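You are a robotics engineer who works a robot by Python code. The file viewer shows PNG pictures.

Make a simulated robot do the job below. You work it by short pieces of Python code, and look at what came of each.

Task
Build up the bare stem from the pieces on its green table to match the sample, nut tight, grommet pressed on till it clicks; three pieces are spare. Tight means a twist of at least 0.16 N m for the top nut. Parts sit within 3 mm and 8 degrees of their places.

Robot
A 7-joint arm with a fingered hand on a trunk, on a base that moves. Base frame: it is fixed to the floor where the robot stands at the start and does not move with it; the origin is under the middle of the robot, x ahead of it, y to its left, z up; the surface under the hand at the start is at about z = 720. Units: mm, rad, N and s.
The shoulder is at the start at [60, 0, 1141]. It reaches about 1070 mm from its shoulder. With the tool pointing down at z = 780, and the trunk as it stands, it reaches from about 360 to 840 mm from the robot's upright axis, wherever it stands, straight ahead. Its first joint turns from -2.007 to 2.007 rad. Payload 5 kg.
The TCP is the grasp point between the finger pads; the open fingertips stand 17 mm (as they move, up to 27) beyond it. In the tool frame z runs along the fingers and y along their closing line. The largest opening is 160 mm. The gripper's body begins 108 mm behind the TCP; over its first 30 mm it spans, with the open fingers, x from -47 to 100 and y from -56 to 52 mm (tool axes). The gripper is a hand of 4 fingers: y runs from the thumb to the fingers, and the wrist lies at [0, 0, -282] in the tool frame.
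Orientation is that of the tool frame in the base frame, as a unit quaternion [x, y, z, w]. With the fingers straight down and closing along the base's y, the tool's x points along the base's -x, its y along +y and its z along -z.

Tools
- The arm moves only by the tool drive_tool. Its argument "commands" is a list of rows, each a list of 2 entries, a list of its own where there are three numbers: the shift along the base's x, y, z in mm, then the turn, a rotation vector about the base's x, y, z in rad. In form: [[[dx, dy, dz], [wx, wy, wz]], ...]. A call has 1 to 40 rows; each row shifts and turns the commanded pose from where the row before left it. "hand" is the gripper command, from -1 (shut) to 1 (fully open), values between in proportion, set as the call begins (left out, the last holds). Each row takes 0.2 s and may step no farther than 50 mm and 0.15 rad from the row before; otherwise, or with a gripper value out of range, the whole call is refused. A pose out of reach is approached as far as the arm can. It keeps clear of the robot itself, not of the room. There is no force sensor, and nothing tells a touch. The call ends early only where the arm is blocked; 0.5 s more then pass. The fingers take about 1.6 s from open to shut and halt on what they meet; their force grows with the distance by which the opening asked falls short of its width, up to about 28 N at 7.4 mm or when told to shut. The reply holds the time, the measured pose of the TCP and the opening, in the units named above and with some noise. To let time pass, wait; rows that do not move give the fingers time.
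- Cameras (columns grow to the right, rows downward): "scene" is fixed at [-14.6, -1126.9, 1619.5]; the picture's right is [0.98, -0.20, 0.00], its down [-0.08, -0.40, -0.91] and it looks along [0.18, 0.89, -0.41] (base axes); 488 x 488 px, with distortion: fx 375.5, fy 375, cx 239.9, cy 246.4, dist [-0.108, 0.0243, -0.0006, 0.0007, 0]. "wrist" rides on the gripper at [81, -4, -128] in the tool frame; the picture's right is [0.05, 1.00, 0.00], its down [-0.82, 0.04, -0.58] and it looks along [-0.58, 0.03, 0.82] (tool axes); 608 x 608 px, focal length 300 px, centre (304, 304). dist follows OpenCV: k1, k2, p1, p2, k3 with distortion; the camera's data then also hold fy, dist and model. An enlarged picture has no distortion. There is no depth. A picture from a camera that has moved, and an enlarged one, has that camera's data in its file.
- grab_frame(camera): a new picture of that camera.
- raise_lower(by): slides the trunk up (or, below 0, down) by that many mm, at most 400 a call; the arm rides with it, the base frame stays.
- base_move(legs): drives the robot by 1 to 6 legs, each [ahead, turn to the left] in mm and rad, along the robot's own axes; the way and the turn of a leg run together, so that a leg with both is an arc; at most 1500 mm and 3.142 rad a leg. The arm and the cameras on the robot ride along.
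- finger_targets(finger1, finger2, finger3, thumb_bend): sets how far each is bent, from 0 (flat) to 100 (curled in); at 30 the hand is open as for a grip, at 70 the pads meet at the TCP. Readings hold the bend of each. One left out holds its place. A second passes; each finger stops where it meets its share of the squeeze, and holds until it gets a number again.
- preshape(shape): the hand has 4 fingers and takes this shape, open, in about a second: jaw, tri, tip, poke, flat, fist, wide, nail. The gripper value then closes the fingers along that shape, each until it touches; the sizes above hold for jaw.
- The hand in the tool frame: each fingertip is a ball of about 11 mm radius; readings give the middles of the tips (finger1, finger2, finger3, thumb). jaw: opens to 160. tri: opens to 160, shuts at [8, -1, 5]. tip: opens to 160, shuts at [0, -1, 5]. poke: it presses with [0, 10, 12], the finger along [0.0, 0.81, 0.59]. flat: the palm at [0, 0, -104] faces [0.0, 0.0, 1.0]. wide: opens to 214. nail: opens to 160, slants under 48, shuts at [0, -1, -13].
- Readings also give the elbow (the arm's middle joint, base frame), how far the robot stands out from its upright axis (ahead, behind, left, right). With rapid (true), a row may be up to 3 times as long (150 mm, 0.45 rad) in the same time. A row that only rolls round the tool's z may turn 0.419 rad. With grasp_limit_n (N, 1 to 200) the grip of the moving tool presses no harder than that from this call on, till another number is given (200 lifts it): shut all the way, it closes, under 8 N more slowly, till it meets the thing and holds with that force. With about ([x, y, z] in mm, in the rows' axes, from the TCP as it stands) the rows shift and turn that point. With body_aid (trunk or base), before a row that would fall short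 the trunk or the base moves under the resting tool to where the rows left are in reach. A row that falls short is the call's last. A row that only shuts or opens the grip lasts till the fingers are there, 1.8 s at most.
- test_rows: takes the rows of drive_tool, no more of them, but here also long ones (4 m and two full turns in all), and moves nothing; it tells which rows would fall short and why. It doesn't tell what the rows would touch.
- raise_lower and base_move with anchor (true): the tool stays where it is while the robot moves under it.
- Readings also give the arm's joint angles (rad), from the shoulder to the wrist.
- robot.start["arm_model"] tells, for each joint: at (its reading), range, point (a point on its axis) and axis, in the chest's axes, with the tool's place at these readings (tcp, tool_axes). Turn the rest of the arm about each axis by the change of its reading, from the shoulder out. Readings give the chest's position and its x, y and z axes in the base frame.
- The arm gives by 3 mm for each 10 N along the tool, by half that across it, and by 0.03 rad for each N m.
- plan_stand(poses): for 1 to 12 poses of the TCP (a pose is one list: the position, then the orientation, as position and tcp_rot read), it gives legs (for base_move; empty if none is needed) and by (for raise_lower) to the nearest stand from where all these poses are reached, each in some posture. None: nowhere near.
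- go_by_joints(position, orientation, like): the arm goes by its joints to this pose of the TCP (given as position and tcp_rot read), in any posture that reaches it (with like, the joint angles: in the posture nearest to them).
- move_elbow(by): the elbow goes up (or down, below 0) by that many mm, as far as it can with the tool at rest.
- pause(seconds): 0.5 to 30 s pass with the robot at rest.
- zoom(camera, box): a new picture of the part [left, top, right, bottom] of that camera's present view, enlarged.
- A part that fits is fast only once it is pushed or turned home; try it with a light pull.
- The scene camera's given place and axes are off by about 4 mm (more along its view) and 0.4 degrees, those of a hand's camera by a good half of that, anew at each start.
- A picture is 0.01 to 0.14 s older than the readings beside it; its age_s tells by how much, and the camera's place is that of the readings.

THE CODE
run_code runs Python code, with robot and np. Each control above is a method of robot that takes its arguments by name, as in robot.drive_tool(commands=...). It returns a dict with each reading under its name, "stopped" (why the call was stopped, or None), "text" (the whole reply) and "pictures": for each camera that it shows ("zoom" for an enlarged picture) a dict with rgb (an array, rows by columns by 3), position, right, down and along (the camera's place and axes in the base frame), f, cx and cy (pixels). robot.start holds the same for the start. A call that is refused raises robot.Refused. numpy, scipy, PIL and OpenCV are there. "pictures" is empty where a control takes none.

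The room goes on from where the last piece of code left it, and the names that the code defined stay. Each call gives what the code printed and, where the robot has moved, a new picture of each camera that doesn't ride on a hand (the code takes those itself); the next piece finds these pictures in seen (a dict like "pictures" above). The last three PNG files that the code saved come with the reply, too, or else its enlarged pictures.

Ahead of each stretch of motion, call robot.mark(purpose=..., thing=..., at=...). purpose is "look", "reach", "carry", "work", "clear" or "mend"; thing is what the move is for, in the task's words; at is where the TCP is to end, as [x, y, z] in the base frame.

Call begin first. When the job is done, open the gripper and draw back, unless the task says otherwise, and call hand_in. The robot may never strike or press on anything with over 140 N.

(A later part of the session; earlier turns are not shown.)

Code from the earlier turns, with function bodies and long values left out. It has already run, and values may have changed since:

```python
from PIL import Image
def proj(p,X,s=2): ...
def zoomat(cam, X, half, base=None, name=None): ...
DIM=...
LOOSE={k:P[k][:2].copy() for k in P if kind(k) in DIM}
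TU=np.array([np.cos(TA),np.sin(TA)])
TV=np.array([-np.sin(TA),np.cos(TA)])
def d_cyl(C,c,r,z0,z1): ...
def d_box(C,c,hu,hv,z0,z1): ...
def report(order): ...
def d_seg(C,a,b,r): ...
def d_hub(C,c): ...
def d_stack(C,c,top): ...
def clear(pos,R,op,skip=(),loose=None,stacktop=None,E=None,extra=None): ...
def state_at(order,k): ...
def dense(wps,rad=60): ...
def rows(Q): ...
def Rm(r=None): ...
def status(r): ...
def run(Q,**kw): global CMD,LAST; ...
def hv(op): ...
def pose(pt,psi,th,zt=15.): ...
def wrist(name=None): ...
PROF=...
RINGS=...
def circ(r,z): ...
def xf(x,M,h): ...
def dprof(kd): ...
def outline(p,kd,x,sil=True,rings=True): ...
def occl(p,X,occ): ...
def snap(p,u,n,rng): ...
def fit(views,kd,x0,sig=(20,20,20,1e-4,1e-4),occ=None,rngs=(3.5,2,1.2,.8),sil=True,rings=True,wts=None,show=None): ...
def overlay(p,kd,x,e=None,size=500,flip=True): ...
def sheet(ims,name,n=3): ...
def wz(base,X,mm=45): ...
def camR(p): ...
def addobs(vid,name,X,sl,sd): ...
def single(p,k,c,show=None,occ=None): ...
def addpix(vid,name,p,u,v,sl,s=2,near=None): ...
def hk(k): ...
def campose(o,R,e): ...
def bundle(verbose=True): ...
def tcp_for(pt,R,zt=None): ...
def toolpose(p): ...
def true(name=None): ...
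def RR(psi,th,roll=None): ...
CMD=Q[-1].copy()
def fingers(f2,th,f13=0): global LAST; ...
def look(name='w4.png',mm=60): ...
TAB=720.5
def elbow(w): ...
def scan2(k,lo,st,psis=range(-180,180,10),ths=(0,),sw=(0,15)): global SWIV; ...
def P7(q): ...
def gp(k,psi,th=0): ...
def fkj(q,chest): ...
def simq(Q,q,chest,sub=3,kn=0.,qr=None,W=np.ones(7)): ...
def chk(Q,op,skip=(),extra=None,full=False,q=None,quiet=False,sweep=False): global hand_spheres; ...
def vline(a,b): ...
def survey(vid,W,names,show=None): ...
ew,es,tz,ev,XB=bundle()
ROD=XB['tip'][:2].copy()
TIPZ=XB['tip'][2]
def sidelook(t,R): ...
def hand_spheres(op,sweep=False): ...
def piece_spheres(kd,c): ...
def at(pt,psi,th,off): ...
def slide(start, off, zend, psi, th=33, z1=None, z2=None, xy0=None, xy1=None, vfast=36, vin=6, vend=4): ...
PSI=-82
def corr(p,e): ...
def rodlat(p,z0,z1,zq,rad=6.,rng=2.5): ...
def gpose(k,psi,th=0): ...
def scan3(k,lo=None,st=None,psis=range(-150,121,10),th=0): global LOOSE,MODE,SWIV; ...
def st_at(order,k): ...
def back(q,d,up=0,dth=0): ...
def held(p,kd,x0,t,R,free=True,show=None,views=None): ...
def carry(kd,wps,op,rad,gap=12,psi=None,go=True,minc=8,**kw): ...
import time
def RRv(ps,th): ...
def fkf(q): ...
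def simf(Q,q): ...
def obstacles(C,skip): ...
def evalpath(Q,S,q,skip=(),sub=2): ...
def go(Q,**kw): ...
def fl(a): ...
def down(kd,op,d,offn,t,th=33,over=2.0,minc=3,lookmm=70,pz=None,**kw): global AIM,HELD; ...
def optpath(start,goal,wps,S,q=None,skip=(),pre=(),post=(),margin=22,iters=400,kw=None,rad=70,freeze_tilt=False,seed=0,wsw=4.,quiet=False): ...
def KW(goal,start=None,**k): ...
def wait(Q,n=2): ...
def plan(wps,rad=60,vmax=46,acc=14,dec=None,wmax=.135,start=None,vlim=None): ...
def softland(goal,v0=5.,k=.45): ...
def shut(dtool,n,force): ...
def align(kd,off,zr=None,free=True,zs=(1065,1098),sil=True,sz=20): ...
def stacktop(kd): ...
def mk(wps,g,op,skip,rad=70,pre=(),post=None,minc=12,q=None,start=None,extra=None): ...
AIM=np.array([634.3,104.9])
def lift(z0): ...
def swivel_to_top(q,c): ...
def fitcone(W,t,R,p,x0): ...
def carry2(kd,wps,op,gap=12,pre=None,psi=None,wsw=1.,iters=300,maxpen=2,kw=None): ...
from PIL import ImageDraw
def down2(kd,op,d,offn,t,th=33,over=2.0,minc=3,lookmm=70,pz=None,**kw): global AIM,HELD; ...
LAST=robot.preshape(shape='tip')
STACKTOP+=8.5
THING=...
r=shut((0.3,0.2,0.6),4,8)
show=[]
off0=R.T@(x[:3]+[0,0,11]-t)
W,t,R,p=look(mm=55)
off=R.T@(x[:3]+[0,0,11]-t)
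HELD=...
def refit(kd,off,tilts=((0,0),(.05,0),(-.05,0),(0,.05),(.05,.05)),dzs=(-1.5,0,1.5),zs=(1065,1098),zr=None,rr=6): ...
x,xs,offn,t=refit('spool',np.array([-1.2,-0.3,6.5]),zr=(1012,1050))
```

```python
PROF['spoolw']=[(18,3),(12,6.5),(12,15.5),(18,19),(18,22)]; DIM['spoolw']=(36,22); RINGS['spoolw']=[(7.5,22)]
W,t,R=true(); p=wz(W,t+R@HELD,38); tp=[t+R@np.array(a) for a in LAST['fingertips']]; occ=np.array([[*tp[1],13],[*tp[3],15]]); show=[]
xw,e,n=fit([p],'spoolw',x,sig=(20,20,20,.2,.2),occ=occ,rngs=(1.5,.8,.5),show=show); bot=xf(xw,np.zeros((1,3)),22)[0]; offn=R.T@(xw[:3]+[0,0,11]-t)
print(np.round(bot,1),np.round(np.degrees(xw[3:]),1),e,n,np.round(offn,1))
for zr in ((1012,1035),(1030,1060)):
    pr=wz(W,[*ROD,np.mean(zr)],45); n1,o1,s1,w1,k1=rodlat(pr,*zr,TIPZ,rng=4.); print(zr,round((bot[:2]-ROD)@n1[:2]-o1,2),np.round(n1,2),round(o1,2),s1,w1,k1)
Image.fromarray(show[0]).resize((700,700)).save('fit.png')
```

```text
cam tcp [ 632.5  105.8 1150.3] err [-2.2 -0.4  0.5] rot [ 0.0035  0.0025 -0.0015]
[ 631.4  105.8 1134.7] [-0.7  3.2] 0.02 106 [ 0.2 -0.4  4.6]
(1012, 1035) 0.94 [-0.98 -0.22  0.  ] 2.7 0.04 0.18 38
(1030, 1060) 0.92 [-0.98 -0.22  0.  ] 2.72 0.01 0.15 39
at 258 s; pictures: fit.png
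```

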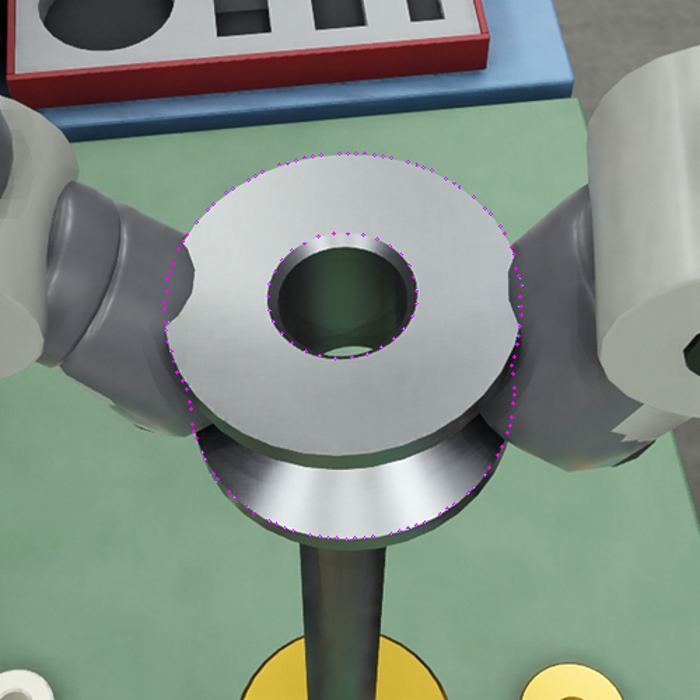

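```python
x=down2('spool',27,np.array([-0.8,1.0]),offn,t,th=0,over=3.0,minc=-12)
```

```text
aim [634.21 105.41] pivot over bottom 11.0
rows 20 min clearance (-9.0, 'rod/36') at row 20 | limit margins [1.38 0.59 1.65 0.38 2.08 1.85 2.55] min|q6| 0.71 max dq 0.04 q end [ 0.36  0.54  0.69  2.19 -0.79  0.71  0.45]
t 261.5 stop None pos [633.8, 104.0, 1044.5] err [-0.9 -1.2 -1.4] rot err [0.0028 0.0002 0.002 ] grip 25.7 tips [-0.3, 20.7, 4.4] [0.1, -24.1, 3.9] q [0.401, 0.492, 0.735, 2.19, -0.74, 0.75, 0.387] elbow [423.4, -57.1, 1617.7] chest z 1292.5
t 262.5 stop None pos [633.4, 103.3, 1021.0] err [-1.3 -1.9 -1.9] rot err [0.0028 0.0002 0.002 ] grip 25.7 tips [-0.3, 20.7, 4.4] [0.1, -24.1, 3.9] q [0.358, 0.538, 0.684, 2.192, -0.78, 0.698, 0.445] elbow [438.4, -53.7, 1608.1] chest z 1292.5
[26.0, 66.0, 27.0, 63.0]
cam tcp [ 633.8  104.4 1022.5] err [-0.9 -0.8 -0.4] rot [ 0.0033 -0.0002 -0.0021]
spool [ 633.8  102.7 1005. ] tilt deg [-2.7  1.8] 0.12 87 tips over its bottom [13.1 13.6] centre in tool [-1.7 -0.2  6.5]
seat expected 1004.3000000000001
at 263 s; pictures: scene, w4.png, h.png
```

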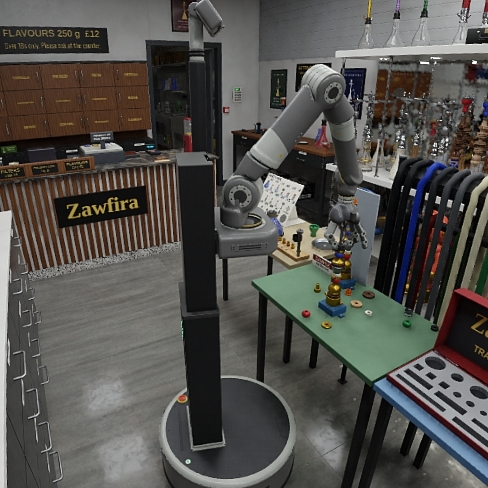

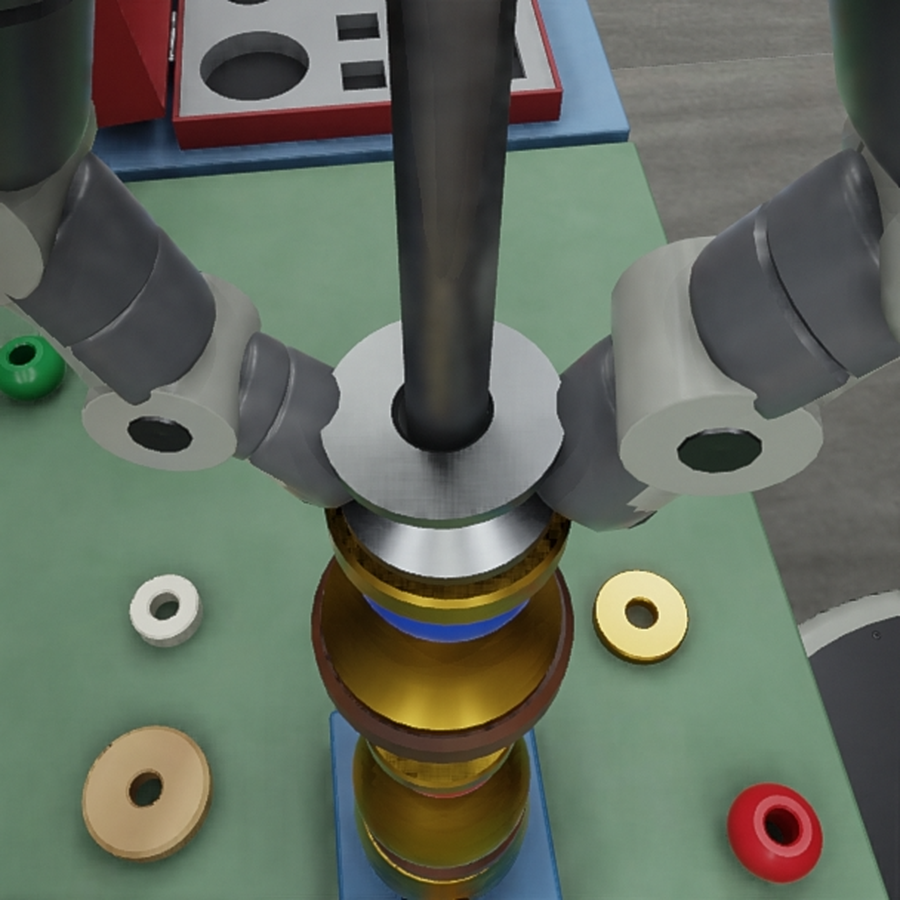

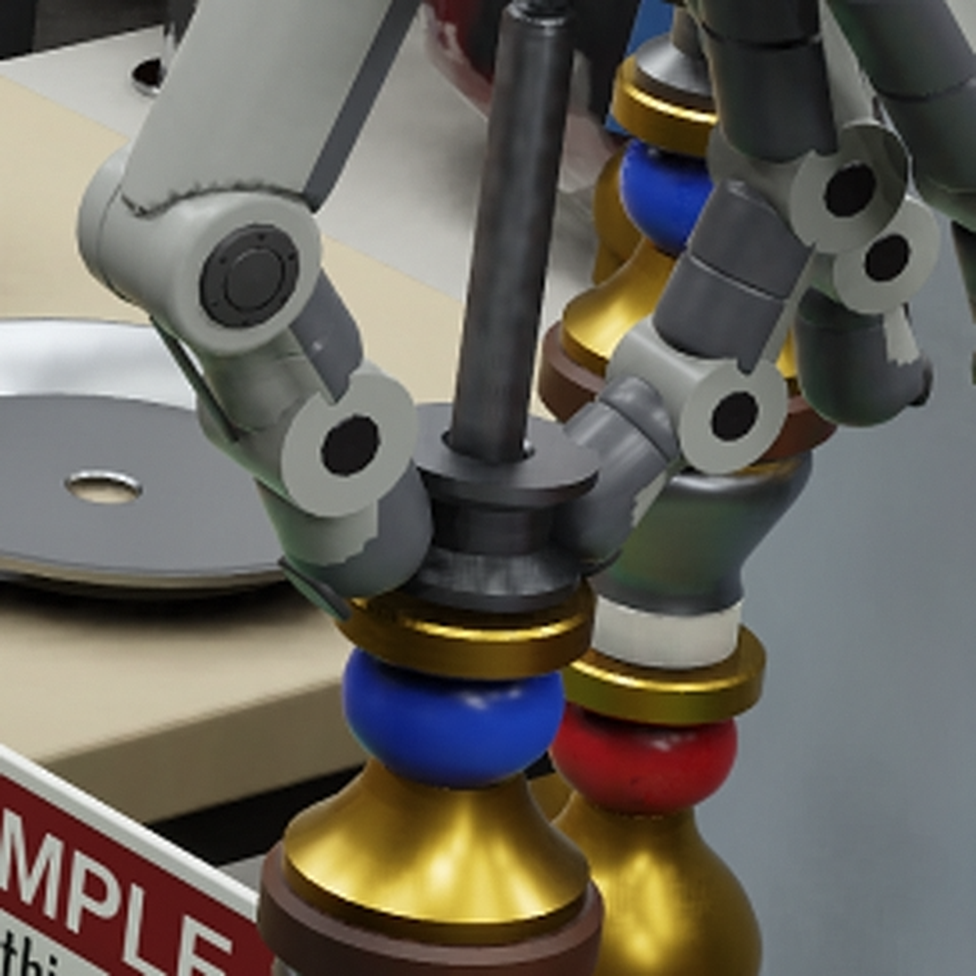

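```python
robot.mark(purpose='clear',thing=THING,at=fl(CMD))
LAST=robot.preshape(shape='nail'); MODE='nail'; status(LAST); STACKTOP+=22
stacktop('spool'); scan3('wood1',psis=range(-180,181,10))
q0=np.array(LAST['joint angles']); S=hand_spheres(60)
for psi in (-80,):
    g=gpose('wood1',psi); g[2]=728.3
    Q,c,pen=optpath(CMD,g,[[690,120,1080,-82,0],[790,140,950,-82,0]],S,skip=('wood1',),pre=[CMD+[0,0,45,0,0]],post=[g+[0,0,60,0,0]],kw=KW(g),iters=400)
    D,V,names,qs=evalpath(Q,S,q0,('wood1',)); print({n:int(v) for n,v in zip(names,V[:,-1]) if v<50})
```

```text
t 263.4 stop None pos [633.3, 103.4, 1021.2] err [-1.4 -1.8 -1.7] rot err [ 0.0043 -0.0011  0.002 ] grip 158.5 tips [0.3, 84.8, 7.9] [-0.1, -88.1, 6.4] q [0.358, 0.536, 0.684, 2.194, -0.78, 0.698, 0.447] elbow [438.4, -53.7, 1608.1] chest z 1292.4
stack top by scene 1027.5 expected 1026.3 0.26 128
wood1 -180:8board -170:16slug/ -160:5shub/ -140:2shub/ -130:6board -90:3board -80:16rack/ -70:12samp/ -60:12samp/ 180:8board
cost 19.1 pen 2.0 rows 18 its 399 wps [[703, 132, 1051, -113, -1], [803, 135, 915, -100, -1]]
 clr -9rod -4rod 11rod 15rod 5rod 5rod 12stac 18stac 25stac 40stac 35samp 30samp 23samp 12rack 7rack 6rack 6rack 6rack 6rack
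 margins [1.56 0.79 1.83 0.38 1.89 2.   2.22] q end [-0.01  1.5   0.47  1.08 -0.97  0.85  0.26]
{'rod': 30, 'samp': 18, 'board': 17, 'rack': 6, 'grommet': 22, 'light': 24}
at 263 s; pictures: scene, 604_zoom.png
```

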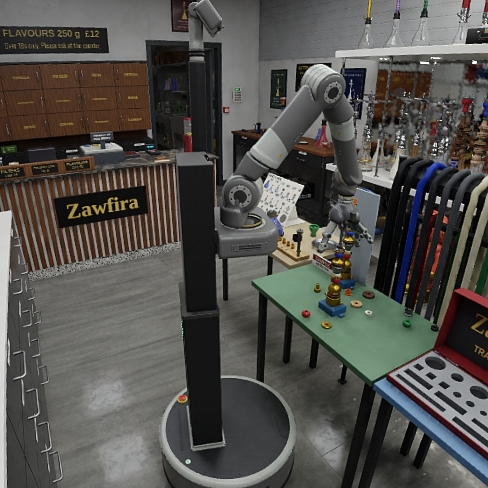

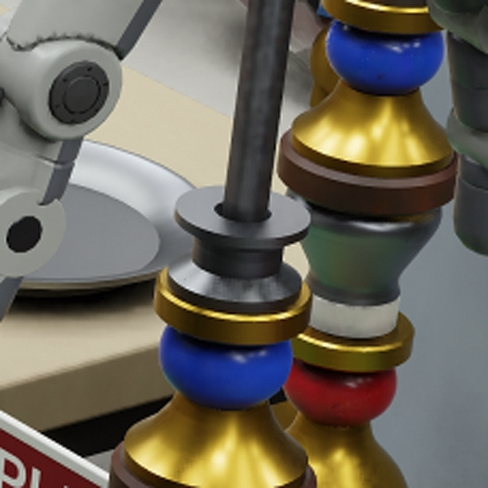

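```python
W,t,R=true()
Image.fromarray(W['rgb'][::-1,::-1]).resize((912,912),Image.LANCZOS).save('w4.png')
ps=zoomat('scene',[1000,150,800],110); im=Image.fromarray(ps['rgb']); dr=ImageDraw.Draw(im)
for y in range(-200,400,50):
    xs_=[x_ for x_ in np.arange(900,1200,1.) if d_box(np.array([[x_,y,740.]]),np.array([1060,150.]),40,600,300,1400)[0]<=0]
    u,v=proj(ps,np.array([xs_[0],y,720.]),1); dr.ellipse([u-3,v-3,u+3,v+3],fill='yellow'); dr.text((u+4,v),f'{int(xs_[0])},{y}',fill='yellow')
im.resize((1000,1000),Image.LANCZOS).save('h.png')
```

```text
cam tcp [ 633.6  104.6 1022.8] err [-1.1 -0.6 -0.2] rot [ 0.0032 -0.0015 -0.0018]
at 263 s; pictures: w4.png, h.png
```

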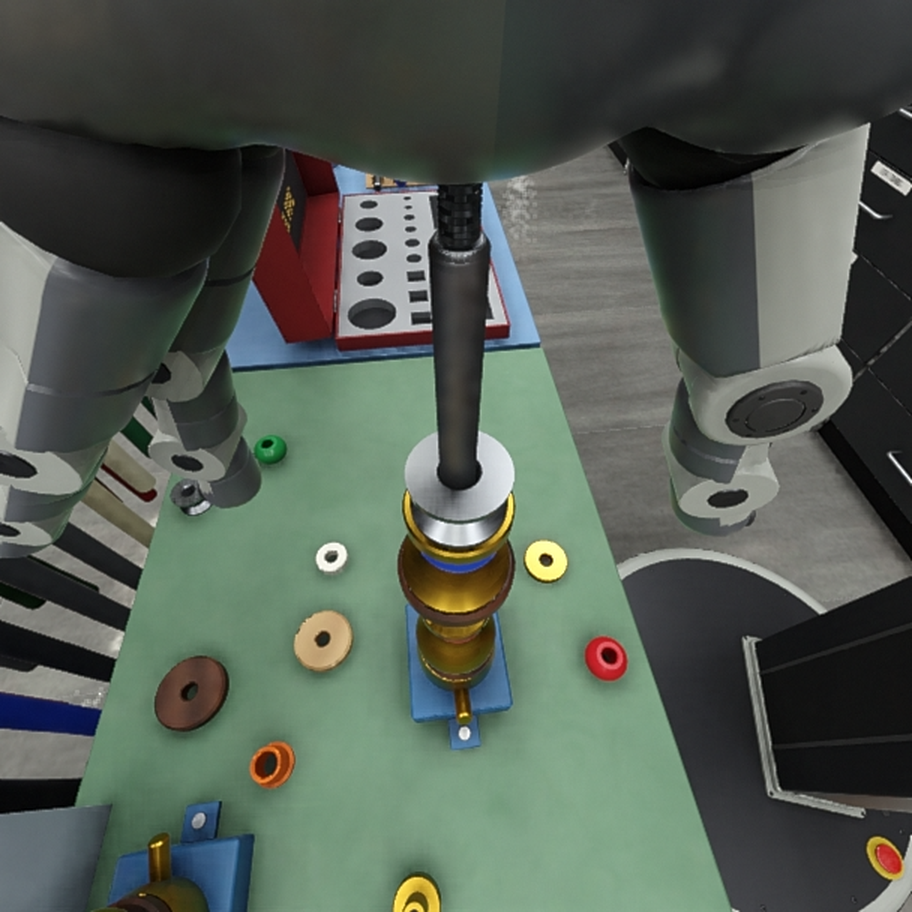

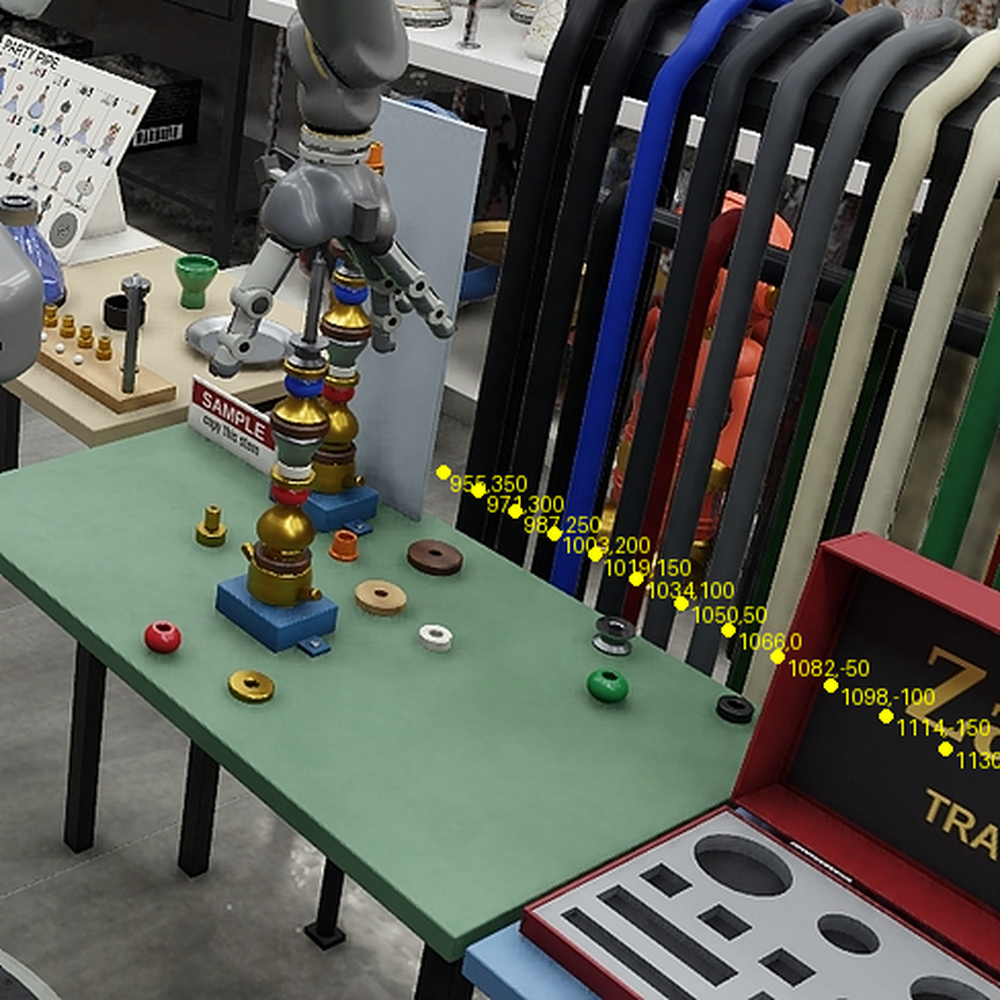

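```python
def rayp(p,u,v):
    d=np.array(p['along'])+np.array(p['right'])*(u-p['cx'])/p['f']+np.array(p['down'])*(v-p['cy'])/p['f']; return np.array(p['position']),d/np.linalg.norm(d)
N=ps['rgb'].shape[0]; pc=corr(ps,es)
sA=[rayp(pc,u*N/1000,v*N/1000) for u,v in ((566,585),(640,200))]
nrm=np.cross(sA[0][1],sA[1][1]); nrm/=np.linalg.norm(nrm); print(np.round(nrm,3))
for u,v in ((2,711),(98,722)):
    o,dd=rayp(W,608-u/1.5,608-v/1.5); s=(sA[0][0]-o)@nrm/(dd@nrm); X=o+s*dd; print(np.round(X),'dist to box',d_box(X[None],np.array([1060,150.]),40,600,300,1400))
print(TU,TV)
for psi in (-85,-80,-75,-70,-65):
  for th in (0,-3):
    g=gpose('wood1',psi,th); g[2]=728.3
    Qx=np.array([Q[-2],g]); Qx=np.vstack([Q[:-6],plan([g],start=Q[-6])]); D,V,names,qs=evalpath(Qx,hand_spheres(58),q0,('wood1',)); print(psi,th,{n:int(v) for n,v in zip(names,V[:,-1]) if v<40})
```

```text
[ 0.79  -0.613  0.016]
[1050.  219.  665.] dist to box [-28.99940739]
[1051.  218.  525.] dist to box [-28.04338387]
[0.95319067 0.30236989] [-0.30236989  0.95319067]
-85 0 {'rod': 30, 'samp': 23, 'board': 10, 'rack': 5, 'grommet': 17, 'light': 27}
-85 -3 {'rod': 33, 'samp': 28, 'board': 12, 'rack': 6, 'grommet': 18, 'light': 27}
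-80 0 {'rod': 30, 'samp': 18, 'board': 17, 'rack': 6, 'grommet': 22, 'light': 24}
-80 -3 {'rod': 34, 'samp': 24, 'board': 18, 'rack': 6, 'grommet': 23, 'light': 23}
-75 0 {'rod': 30, 'samp': 14, 'board': 24, 'rack': 8, 'grommet': 27, 'light': 21}
-75 -3 {'rod': 34, 'samp': 21, 'board': 25, 'rack': 8, 'grommet': 28, 'light': 20}
-70 0 {'rod': 30, 'samp': 12, 'board': 22, 'rack': 8, 'grommet': 32, 'light': 18}
-70 -3 {'rod': 34, 'samp': 19, 'board': 28, 'rack': 8, 'grommet': 33, 'light': 18}
-65 0 {'rod': 30, 'samp': 11, 'board': 18, 'rack': 6, 'grommet': 37, 'light': 16}
-65 -3 {'rod': 34, 'samp': 18, 'board': 23, 'rack': 6, 'grommet': 38, 'light': 16}
at 263 s; pictures: none, as the robot has not moved
```

```python
g=gpose('wood1',-77,-2); g[2]=728.3
S=hand_spheres(60); S[S[:,3]==50,3]=40
Q,c,pen=optpath(CMD,g,[[700,150,1050,-90,0],[800,140,930,-85,-2]],S,skip=('wood1',),pre=[CMD+[0,4,22,0,0],CMD+[-2,48,40,0,0]],post=[g+[0,-2,60,0,0]],kw=KW(g),iters=500)
for op,n in ((160,4),(120,6),(90,8)):
    S_=hand_spheres(op); S_[S_[:,3]==50,3]=40
    D,V,names,qs=evalpath(Q[:n+1],S_,LAST['joint angles'],()); print(op,' '.join('%d%s'%(V[:,i].min(),names[V[:,i].argmin()][:4]) for i in range(0,len(D),2)))
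D,V,names,qs=evalpath(Q,hand_spheres(60),LAST['joint angles'],('wood1','rack')); print(' '.join('%d%s'%(V[:,i].min(),names[V[:,i].argmin()][:4]) for i in range(0,len(D),2)))
if V[:,6:].min()>11:
    THING='dark wood disc'; robot.mark(purpose='reach',thing=THING,at=fl(g))
    go(Q,hand=hv(57))
    W,t,R,p=look(mm=60); x=held(p,'wood',np.r_[LOOSE['wood1'],TAB,0,0],t,R,free=False)
```

```text
cost 19.4 pen 0.8 rows 18 its 499 wps [[679, 152, 1024, -107, 0], [799, 145, 862, -95, 0]]
 clr 0stac 1stac 10stac 25stac 29stac 22stac 16stac 19stac 21stac 27stac 22samp 22samp 21samp 15rack 9rack 7rack 7rack 7rack 7rack
 margins [1.58 0.8  1.82 0.38 1.89 2.01 2.18] q end [ 0.02  1.5   0.5   1.08 -0.97  0.84  0.18]
160 0rod 5rod 18rod 35rod 40rod
120 0rod 5rod 18rod 35rod 40rod 34rod 25rod
90 0rod 5rod 18rod 29stac 32stac 26stac 21stac 21stac 21stac
-9rod -4rod 9rod 25stac 29stac 22stac 16stac 19stac 21stac 27stac 22samp 22samp 21samp 21samp 21samp 21samp 20samp 20samp 20samp
t 267.3 stop None pos [849.2, 172.8, 727.6] err [ 0.  -0.2 -0.7] rot err [ 0.0022 -0.0008 -0.0044] grip 56.6 tips [-0.6, 38.6, -5.2] [-0.1, -40.9, -7.2] q [0.016, 1.501, 0.487, 1.077, -0.939, 0.834, 0.168] elbow [607.6, 13.4, 1283.8] chest z 1291.0
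cam tcp [848.2 171.9 728.2] err [-0.9 -1.  -0.1] rot [ 0.0011  0.0007 -0.004 ]
wood [845.6 172.  720. ] tilt deg [0. 0.] 0.09 130 tips over its bottom [13.4 15.4] centre in tool [ 0.5 -2.5  1.9]
at 267 s; pictures: scene, w4.png
```

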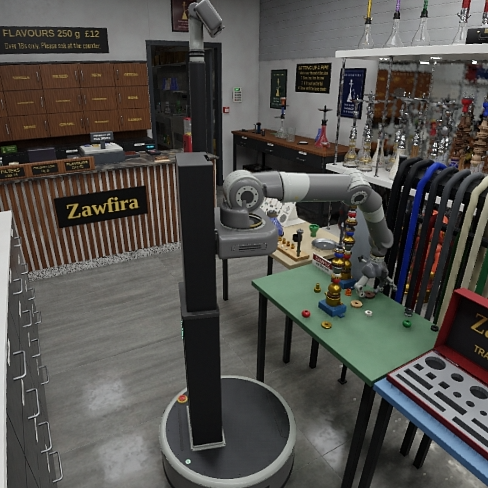

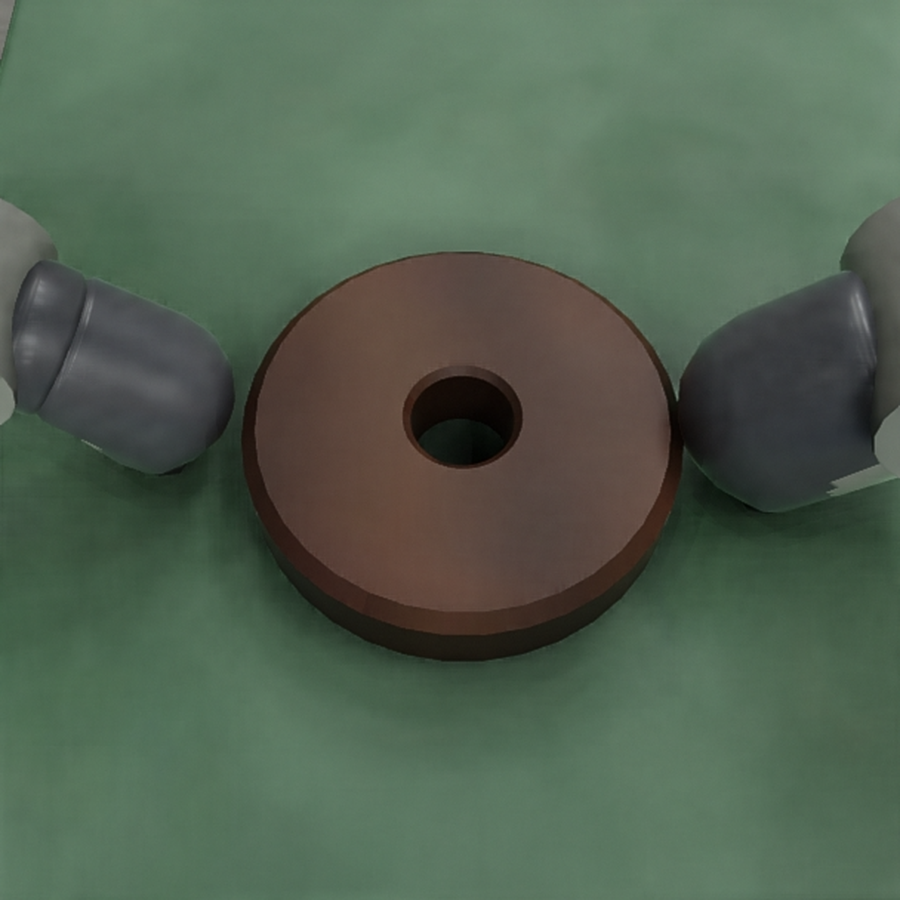

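```python
r=shut((0.3,-0.4,2.2),4,5)
if 44<r['grip_width']<50:
    robot.mark(purpose='carry',thing=THING,at=fl(at([*AIM,TIPZ+18],PSI,0,np.array([.4,-2.3,1.5]))))
    run(np.array([CMD+[0,0,z,0,0] for z in (0,1.5,4,9,14)]))
W,t,R,p=look(mm=60)
x=held(p,'wood',np.r_[t+R@np.array([.5,-2.3,1.5])-[0,0,6.3],0,0],t,R)
```

```text
t 268.6 stop None pos [849.2, 171.9, 726.0] err [ 0.5 -1.4 -0.1] rot err [ 0.005  -0.0005 -0.0015] grip 49.7 tips [-0.2, 34.3, -10.7] [0.3, -36.3, -10.7] q [0.014, 1.506, 0.487, 1.075, -0.939, 0.831, 0.169] elbow [610.2, 12.8, 1280.8] chest z 1291.0
[13.0, 62.0, 14.0, 46.0]
t 269.8 stop None pos [848.9, 172.2, 741.3] err [ 0.2 -1.1  1.2] rot err [ 0.005  -0.0005 -0.0044] grip 46.2 tips [-0.4, 33.3, -11.3] [0.3, -36.2, -13.0] q [0.033, 1.48, 0.51, 1.11, -0.974, 0.84, 0.19] elbow [607.7, 4.5, 1295.0] chest z 1293.5
cam tcp [846.8 171.8 739.8] err [-1.9 -1.5 -0.3] rot [ 0.0022 -0.0022 -0.003 ]
wood [845.3 171.8 731.8] tilt deg [0.2 1.1] 0.09 117 tips over its bottom [19.4 21. ] centre in tool [ 0.2 -1.5  1.8]
at 270 s; pictures: scene, w4.png
```

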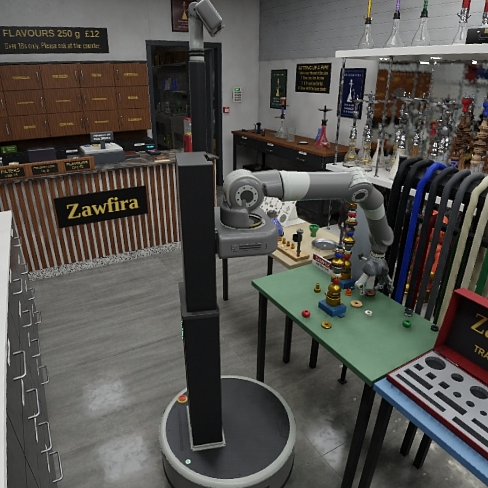

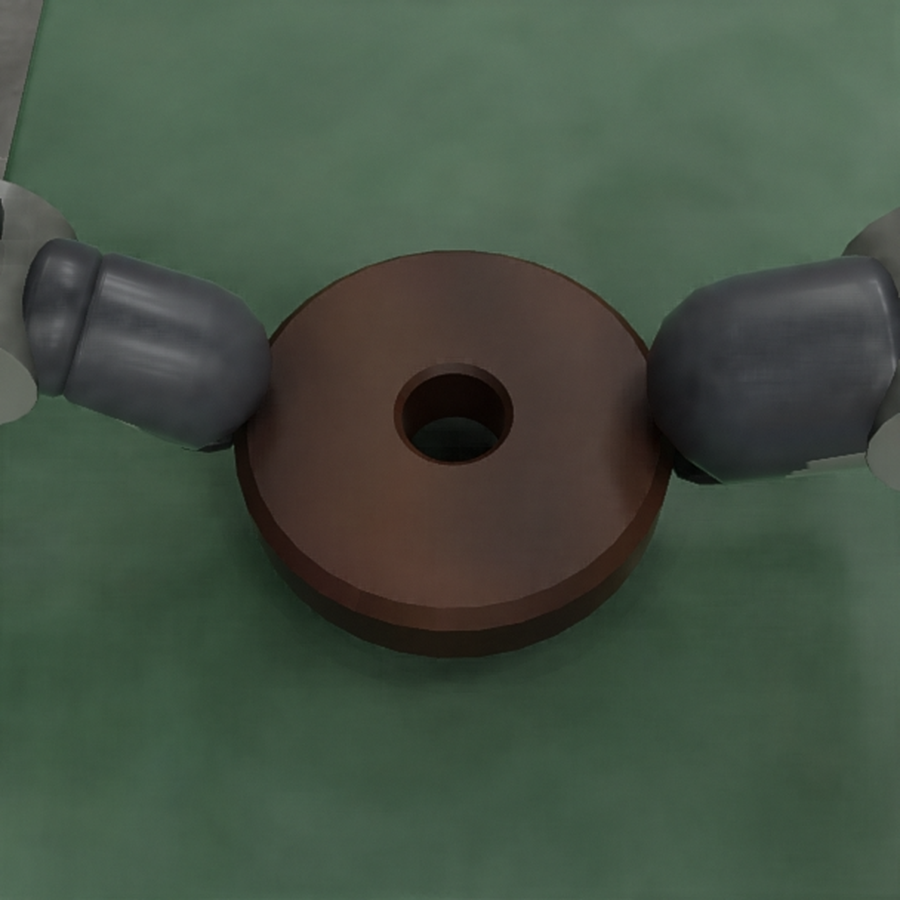

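```python
LOOSE.pop('wood1'); HELD=np.array([0.3,-1.7,1.7])
def carry3(kd,wps,op,gap=12,pre=None,psi=None,th=0,wsw=1.,iters=350,maxpen=2,kw=None,skip=()):
    psi=PSI if psi is None else psi
    top=at([*AIM,TIPZ+DIM[kd][1]/2+gap],psi,th,HELD)
    S=np.vstack([hand_spheres(op,MODE=='tip'),piece_spheres(kd,HELD)])
    Q,c,pen=optpath(CMD,top,wps,S,skip=skip,pre=[CMD+[0,0,45,0,0]] if pre is None else pre,post=[top+[0,0,14,0,0]],kw=kw or dict(vmax=42,acc=9,dec=7),freeze_tilt=True,wsw=wsw,iters=iters)
    if pen>maxpen: print('NOT RUN'); return False
    robot.mark(purpose='carry',thing=THING,at=fl(top))
    r=go(Q); print(LAST['bend']); return r is not None
def down3(kd,op,d,offn,t,over=1.5,minc=3,lookmm=70,fitkd=None,vin=6):
    # straight down at the present attitude
    global HELD
    h=DIM[kd][1]; HELD=np.array(offn,float); c0=CMD[:3]+RR(*CMD[3:])@HELD; dxy=-0.8*(np.array(d)-0.4*(t-CMD[:3])[:2]); print('aim',np.round(c0[:2]+dxy,2))
    dz=STACKTOP+h/2+over-c0[2]; e=CMD+np.r_[dxy,dz,0,0]; zb=CMD[2]-(c0[2]-h/2)   # tcp over the piece's bottom
    vl=lambda X:np.where((X[:,2]-zb<TIPZ+6)&(X[:,2]-zb>TIPZ-22),vin,np.minimum(30,4+.7*(X[:,2]-e[2])))
    QS=plan([CMD+np.r_[dxy,-4,0,0],e],rad=3,vmax=30,acc=7,dec=7,vlim=vl)
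    cs,qs=chk(QS,op,skip=('hub','stack'),sweep=True)
    if min(cs)[0]<minc: print('NOT RUN',[(int(c[0]),c[1]) for c in cs]); return
    robot.mark(purpose='carry',thing=THING,at=fl(e)); go(QS); print(LAST['bend'])
    W,t,R,p=look(mm=lookmm); x=held(p,fitkd or kd,np.r_[t+R@HELD-[0,0,h/2],0,0],t,R); print('seat expected',STACKTOP)
    zoomat('scene',[*ROD,STACKTOP+15],20,name='h.png'); return x
if carry3('wood',[[790,120,960,-85,-2],[700,100,1150,-84,-2]],47,th=-2,pre=[CMD+[-2,-3,50,0,0]]):
    x,xs,offn,t=refit('wood',HELD,tilts=((0,0),),dzs=(0,),zr=(1033,1062))
```

```text
cost 17.5 pen 0.3 rows 18 its 349 wps [[817, 150, 956, -86, -2], [714, 149, 1135, -87, -2]]
 clr 7rack 8rack 8rack 10rack 14rack 21rack 24samp 31samp 31samp 31samp 40samp 30rod 26rod 22rod 22rod 19rod 21rod 17rod 15rod
 margins [1.35 0.61 1.64 0.44 1.89 1.8  2.66] q end [ 0.6   0.3   0.92  2.13 -0.54  0.98  0.09]
t 273.9 stop None pos [635.1, 103.9, 1139.8] err [-0.9 -0.9 -0.2] rot err [0.0017 0.0033 0.0005] grip 46.2 tips [-0.4, 33.3, -11.3] [0.3, -36.2, -13.0] q [0.588, 0.304, 0.906, 2.131, -0.531, 0.976, 0.08] elbow [352.7, -50.7, 1654.6] chest z 1292.2
[13.0, 63.0, 23.0, 46.0]
cam tcp [ 634.7  104.2 1139.6] err [-1.3 -0.6 -0.4] rot [ 0.0002  0.0027 -0.0022]
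wrist [ 0.2 -1.4  1.7] [0.7 1.2] 0.07 116
wrist bottom [ 633.1  104.4 1131.6] scene bottom [ 636.   104.4 1133.5] [0.6 1.5] 0.07 108 | scene lateral to rod -0.25 n2 [ 0.88 -0.47  0.  ] o2 0.18 40
Traceback (most recent call last):
  File "code138", line 23, in <module>
    x,xs,offn,t=refit('wood',HELD,tilts=((0,0),),dzs=(0,),zr=(1033,1062))
                ~~~~~^^^^^^^^^^^^^^^^^^^^^^^^^^^^^^^^^^^^^^^^^^^^^^^^^^^^
  File "code130", line 18, in refit
    pr=wz(W,[*ROD,np.mean(zr)],45); n1,o1,s1,w1,k1=rodlat(pr,*zr,TIPZ); print('wrist lateral to rod',round((bot[:2]-ROD)@n1[:2]-o1,2),'n1',np.round(n1,2),'o1',round(o1,2),s1,w1,k1)
                                                   ~~~~~~^^^^^^^^^^^^^
  File "code58", line 10, in rodlat
    e,o=snap(p,u,du/k[:,None],rg*k.mean()); L.append(((e-u)*du).sum(1)/k**2+off); ok&=o
        ~~~~^^^^^^^^^^^^^^^^^^^^^^^^^^^^^^
  File "code18", line 45, in snap
    s=np.arange(-rng,rng+.01,.25); pts=u[:,None,:]+s[None,:,None]*n[:,None,:]-.5
ValueError: arange: cannot compute length
at 274 s; pictures: scene, 621_zoom.png, 622_zoom.png, 623_zoom.png
```

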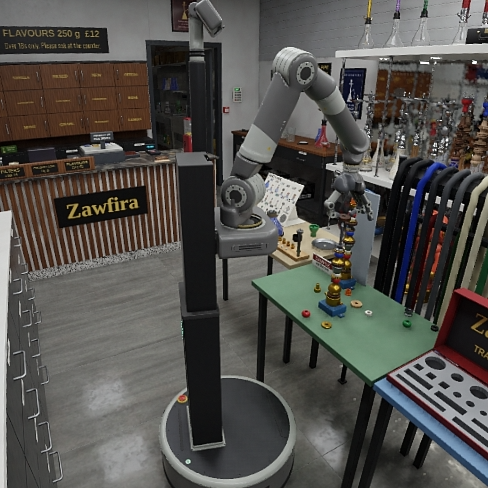

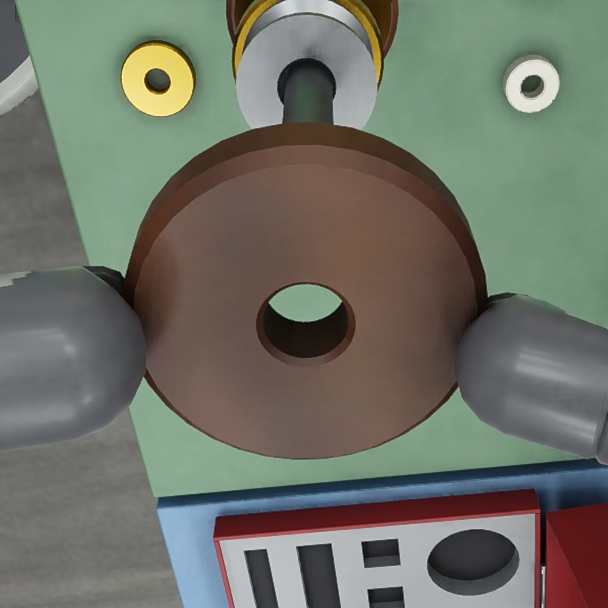

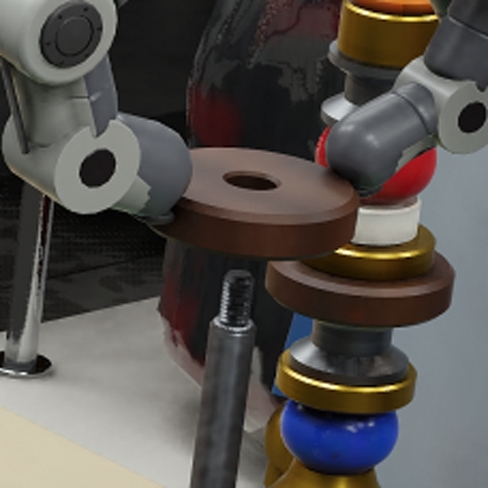

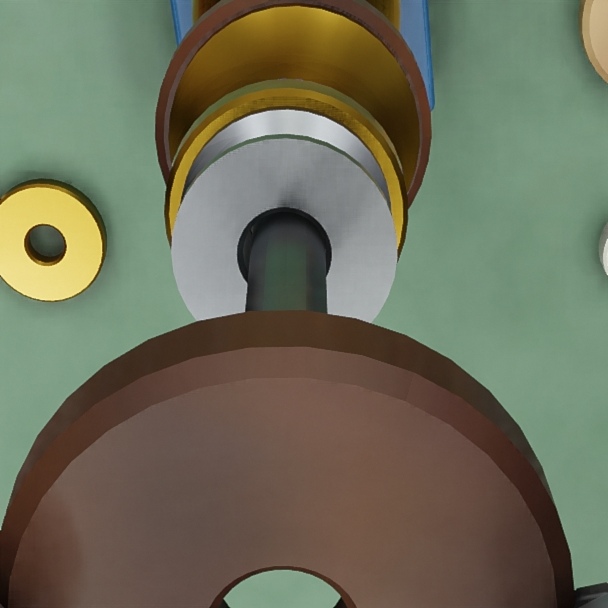

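```python
RODLAT=2.6
def refit2(kd,off,tilts=((0,0),),dzs=(0,),zs=(1065,1098),rad=6.,zr=None,wk=None,sig=(20,20,20,.2,.2)):
    wk=wk or kd; h=DIM[kd][1]; W,t,R=true(); c=t+R@off; p=wz(W,c,DIM[kd][0]*.5+20); ps=corr(zoomat('scene',[*ROD,(TIPZ+c[2])/2-4],12),es)
    tp=[t+R@np.array(a) for a in LAST['fingertips']]; occ=np.array([[*tp[1],13],[*tp[3],15]]); res=[]
    for dz in dzs:
        for tl in tilts:
            x0=np.r_[t+R@(off+np.array([-.6*dz,0,dz]))-[0,0,h/2],tl]
            x,e,n=fit([p],wk,x0,sig=sig,occ=occ,rngs=(2.5,1.5,.8,.5)); res.append((e/np.sqrt(n),e,n,x))
    res.sort(key=lambda a:a[0]); _,e,n,x=res[0]; print('wrist',np.round(R.T@(x[:3]+[0,0,h/2]-t),1),np.round(np.degrees(x[3:]),1),e,n)
    show=[]; x,e,n=fit([p],wk,x,sig=sig,occ=occ,rngs=(.5,),show=show); rs=[]
    for dx in (1,2.5,4):
        for dz in (0,1.5,3):
            xs,e2,n2=fit([ps],kd,x+[dx,0,dz,0,0],sig=(3,1,3,.03,.03),occ=occ,rngs=(1.5,.8,.5)); rs.append((e2/n2,e2,n2,xs))
    rs.sort(key=lambda a:a[0]); xs,e2,m2=fit([ps],kd,rs[0][3],sig=(3,1,3,.03,.03),occ=occ,rngs=(.6,),show=show)
    bot=xf(x,np.zeros((1,3)),h)[0]; bs=xf(xs,np.zeros((1,3)),h)[0]
    try: n2,o2,s2,w2,k2=rodlat(ps,*zs,TIPZ,rad=rad)
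    except Exception: n2,o2,k2=np.array([.88,-.47,0]),.16,0
    if k2<15 or abs(o2-.16)>.5: o2=.16
    d_=np.r_[ROD,0]-W['position']; d_[2]=0; d_/=np.linalg.norm(d_); n1=np.array([d_[1],-d_[0],0]); o1=RODLAT
    if zr:
        try:
            pr=wz(W,[*ROD,np.mean(zr)],45); n1,o,s1,w1,k1=rodlat(pr,*zr,TIPZ,rng=4.); print('wrist rod',round(o,2),s1,w1,k1)
            if k1>15: o1=o
        except Exception as ex: print('no wrist rod')
    a1=(bot[:2]-ROD)@n1[:2]-o1; a2=(bs[:2]-ROD)@n2[:2]-o2
    A=np.array([n1[:2]/.3,n2[:2]/.25,[0,1/1.0]]); b=np.r_[a1/.3,a2/.25,(bot[1]-ROD[1])/1.0]; d=np.linalg.lstsq(A,b,rcond=None)[0]
    print('wrist bottom',np.round(bot,1),'scene bottom',np.round(bs,1),np.round(np.degrees(xs[3:]),1),e2,m2,'lat',round(a1,2),round(a2,2),'=> offset',np.round(d,2))
    sheet([np.array(Image.fromarray(a).resize((600,600))) for a in show],'fit.png',2)
    return d,R.T@(x[:3]+[0,0,h/2]-t),t,x
d,offn,t,x=refit2('wood',HELD,zr=(1030,1046))
if np.linalg.norm(d)<2: x=down3('wood',47,d,offn,t,over=1.5,minc=-3)
```

```text
cam tcp [ 634.7  104.2 1139.6] err [-1.3 -0.6 -0.4] rot [ 0.0002  0.0027 -0.0022]
wrist [ 0.2 -1.4  1.7] [0.7 1.1] 0.08 116
wrist rod 2.62 0.06 0.04 25
wrist bottom [ 633.1  104.4 1131.6] scene bottom [ 636.   104.4 1133.5] [0.7 1.5] 0.07 108 lat -0.25 -0.24 => offset [0.11 0.75]
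aim [634.04 104.11]
rows 12 min clearance (3.7, 'rod/36') at row 12 | limit margins [1.37 0.62 1.66 0.38 2.15 1.89 2.64] min|q6| 0.72 max dq 0.05 q end [ 0.41  0.51  0.72  2.19 -0.71  0.72  0.36]
t 276.5 stop None pos [635.0, 103.0, 1035.0] err [-0.5 -1.  -0.8] rot err [0.0017 0.0033 0.0005] grip 46.5 tips [-0.4, 33.3, -11.3] [0.1, -35.6, -14.3] q [0.417, 0.515, 0.726, 2.19, -0.714, 0.717, 0.36] elbow [428.9, -63.8, 1613.0] chest z 1291.8
[13.0, 63.0, 23.0, 46.0]
cam tcp [ 634.9  103.7 1035.8] err [-0.6 -0.3 -0. ] rot [-0.0005  0.0017 -0.0002]
wood [ 633.6  103.7 1027. ] tilt deg [-1.2  0.7] 0.12 99 tips over its bottom [20.  23.2] centre in tool [ 0.1 -1.2  2.5]
seat expected 1026.3000000000002
at 277 s; pictures: scene, fit.png, w4.png, h.png
```

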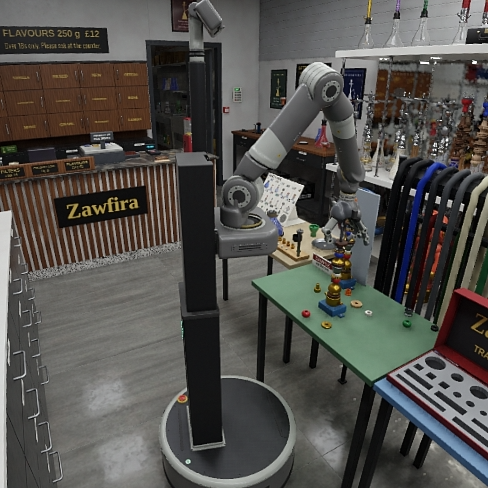

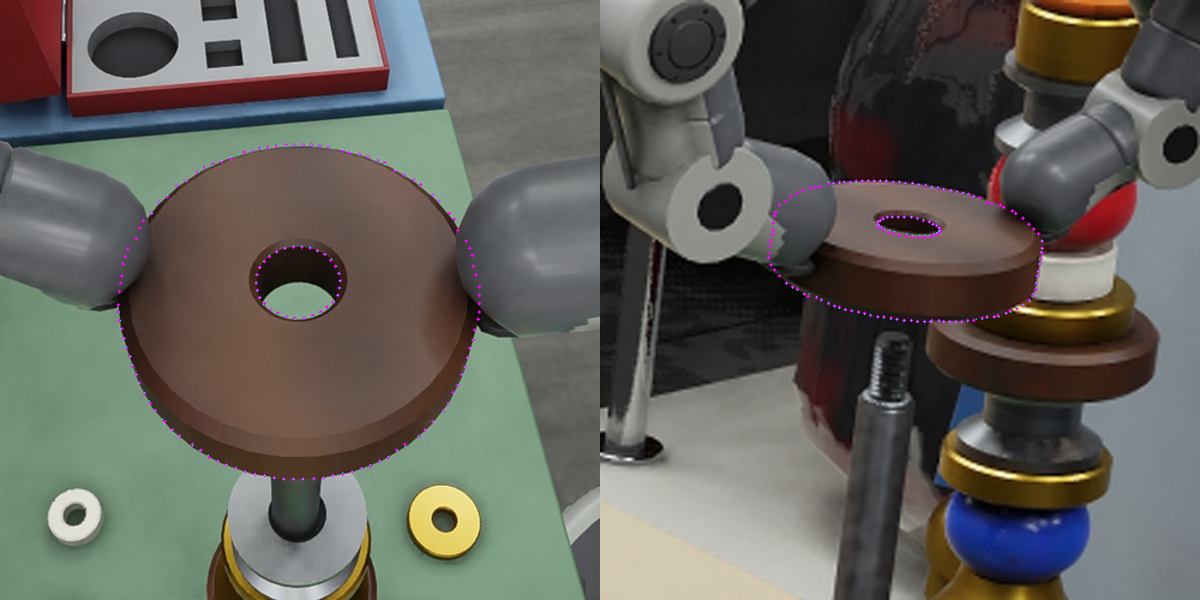

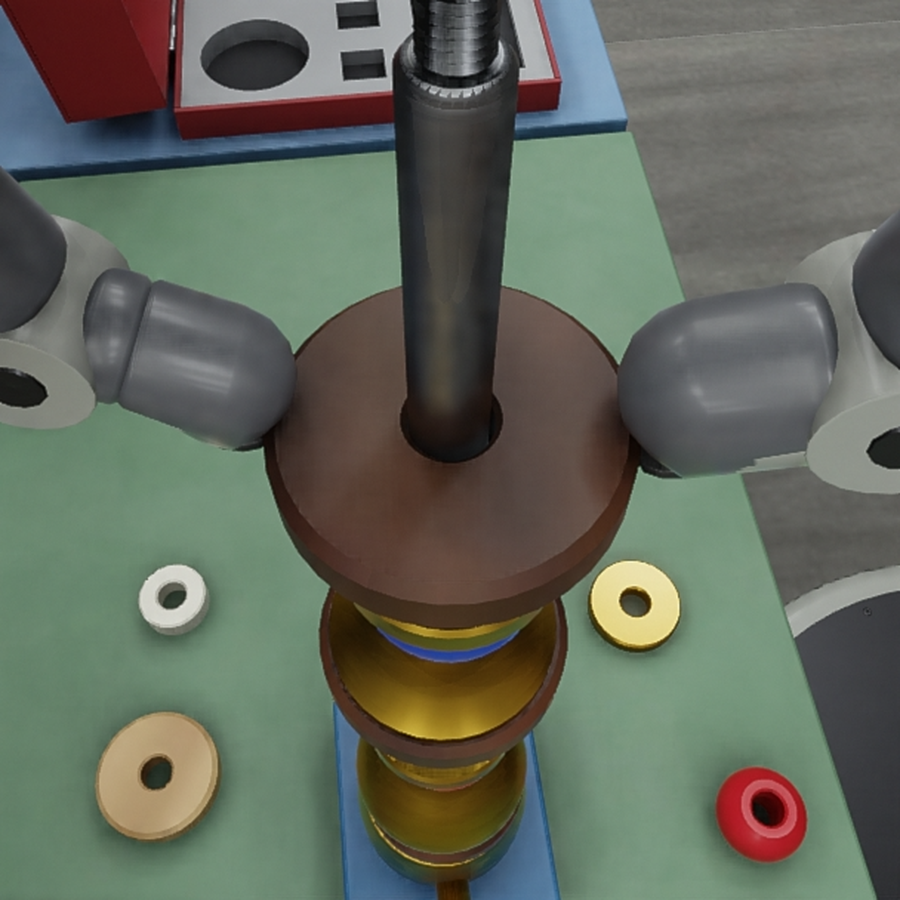

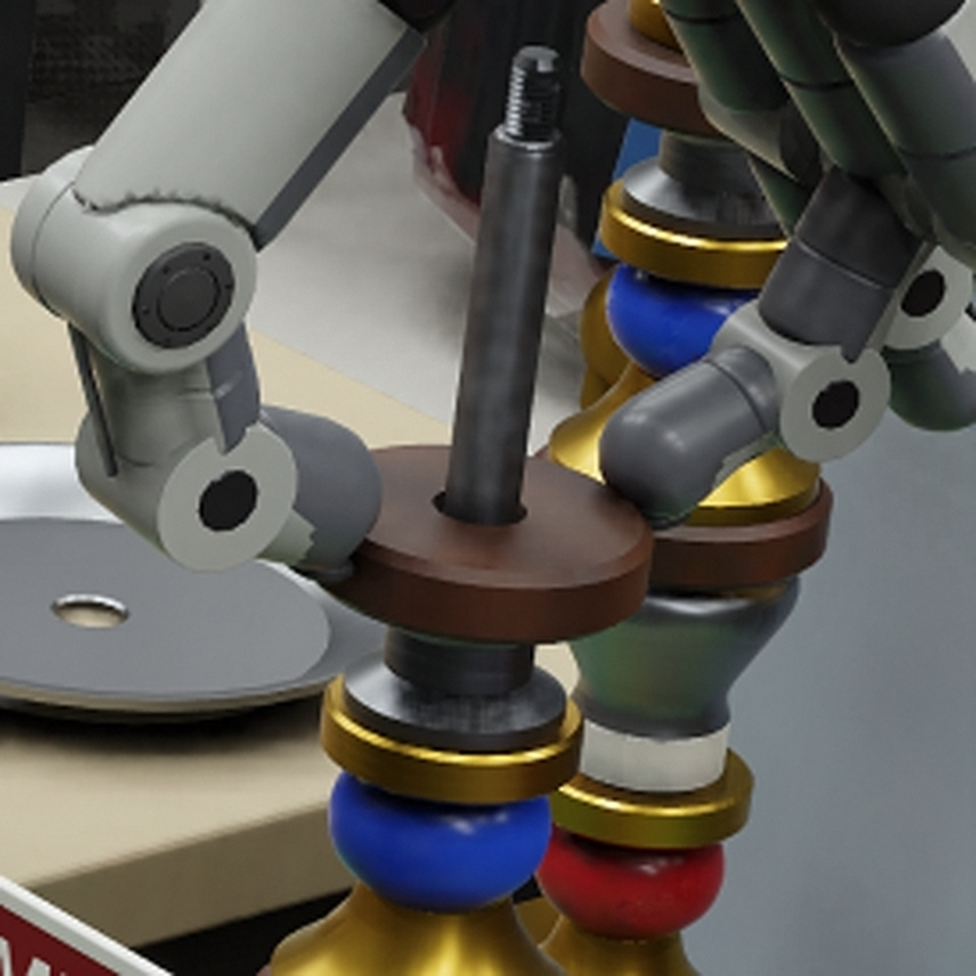

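```python
STACKTOP+=12.6
scan3('brassC',psis=range(-108,-88,2))
g=gpose('brassC',-99); up=CMD+[0,0,22,0,0]
S=hand_spheres(50)
Q,c,pen=optpath(up,g,[[625,55,1075,-84,0],[560,0,930,-90,0]],S,skip=('brassC',),pre=[up+[0,-6,18,0,0]],post=[g+[-2,0,60,0,0]],kw=KW(g),iters=500)
D,V,names,qs=evalpath(Q,S,LAST['joint angles'],('brassC',)); print({n:int(v) for n,v in zip(names,V[:,-1]) if v<40})
if pen<2 and V[:,4:].min()>9:
    robot.mark(purpose='clear',thing=THING,at=fl(up))
    run(np.array([CMD,CMD,CMD+[0,0,3,0,0],CMD+[0,0,12,0,0],up]),hand=hv(64))
    THING='brass washer'; robot.mark(purpose='reach',thing=THING,at=fl(g))
    go(Q,hand=hv(48))
    W,t,R,p=look(mm=55); x=held(p,'brass',np.r_[LOOSE['brassC'],TAB,0,0],t,R,free=False); stacktop('wood')
```

```text
brassC -108:3stack -106:5stack -104:7stack -102:10stack -100:13stack -98:15stack -96:13lug/4 -94:9lug/4 -92:6lug/4 -90:2lug/4
cost 16.2 pen 1.5 rows 16 its 499 wps [[626, 54, 1061, -94, 0], [553, -12, 918, -86, 0]]
 clr 18rod 18rod 17rod 22rod 23stac 21rod 24stac 27stac 36stac 35stac 26stac 19stac 16stac 15stac 14stac 14stac 14stac
 margins [1.44 0.73 1.77 0.16 1.84 2.07 1.86] q end [-0.21  1.21 -0.19  2.12 -0.71 -0.29  1.14]
{'rod': 36, 'stack': 14, 'hub': 22, 'lug': 29, 'red1': 38}
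t 278.8 stop None pos [635.1, 103.1, 1056.9] err [-0.4 -0.9 -0.9] rot err [0.0017 0.0033 0.0005] grip 63.7 tips [0.1, 42.9, -0.1] [-0.6, -45.1, -1.4] q [0.456, 0.469, 0.768, 2.185, -0.672, 0.766, 0.302] elbow [412.1, -61.7, 1626.2] chest z 1291.8
t 282.5 stop None pos [568.4, -2.3, 721.8] err [ 1.6 -1.4 -1.3] rot err [0.0043 0.0011 0.0014] grip 48.6 tips [0.0, 33.9, -12.3] [-0.1, -36.8, -13.8] q [-0.192, 1.206, -0.173, 2.117, -0.691, -0.276, 1.1] elbow [588.9, 65.6, 1395.1] chest z 1292.2
cam tcp [568.1  -2.1 723.7] err [ 1.3 -1.2  0.6] rot [ 0.0008 -0.0004  0.0016]
brass [563.6  -1.  720.6] tilt deg [-0. -0.] 0.0 59 tips over its bottom [15.4 16.9] centre in tool [ 0.5 -4.6 -1.2]
stack top by scene 1038.9 expected 1038.9 nan 0
at 283 s; pictures: scene, w4.png
```

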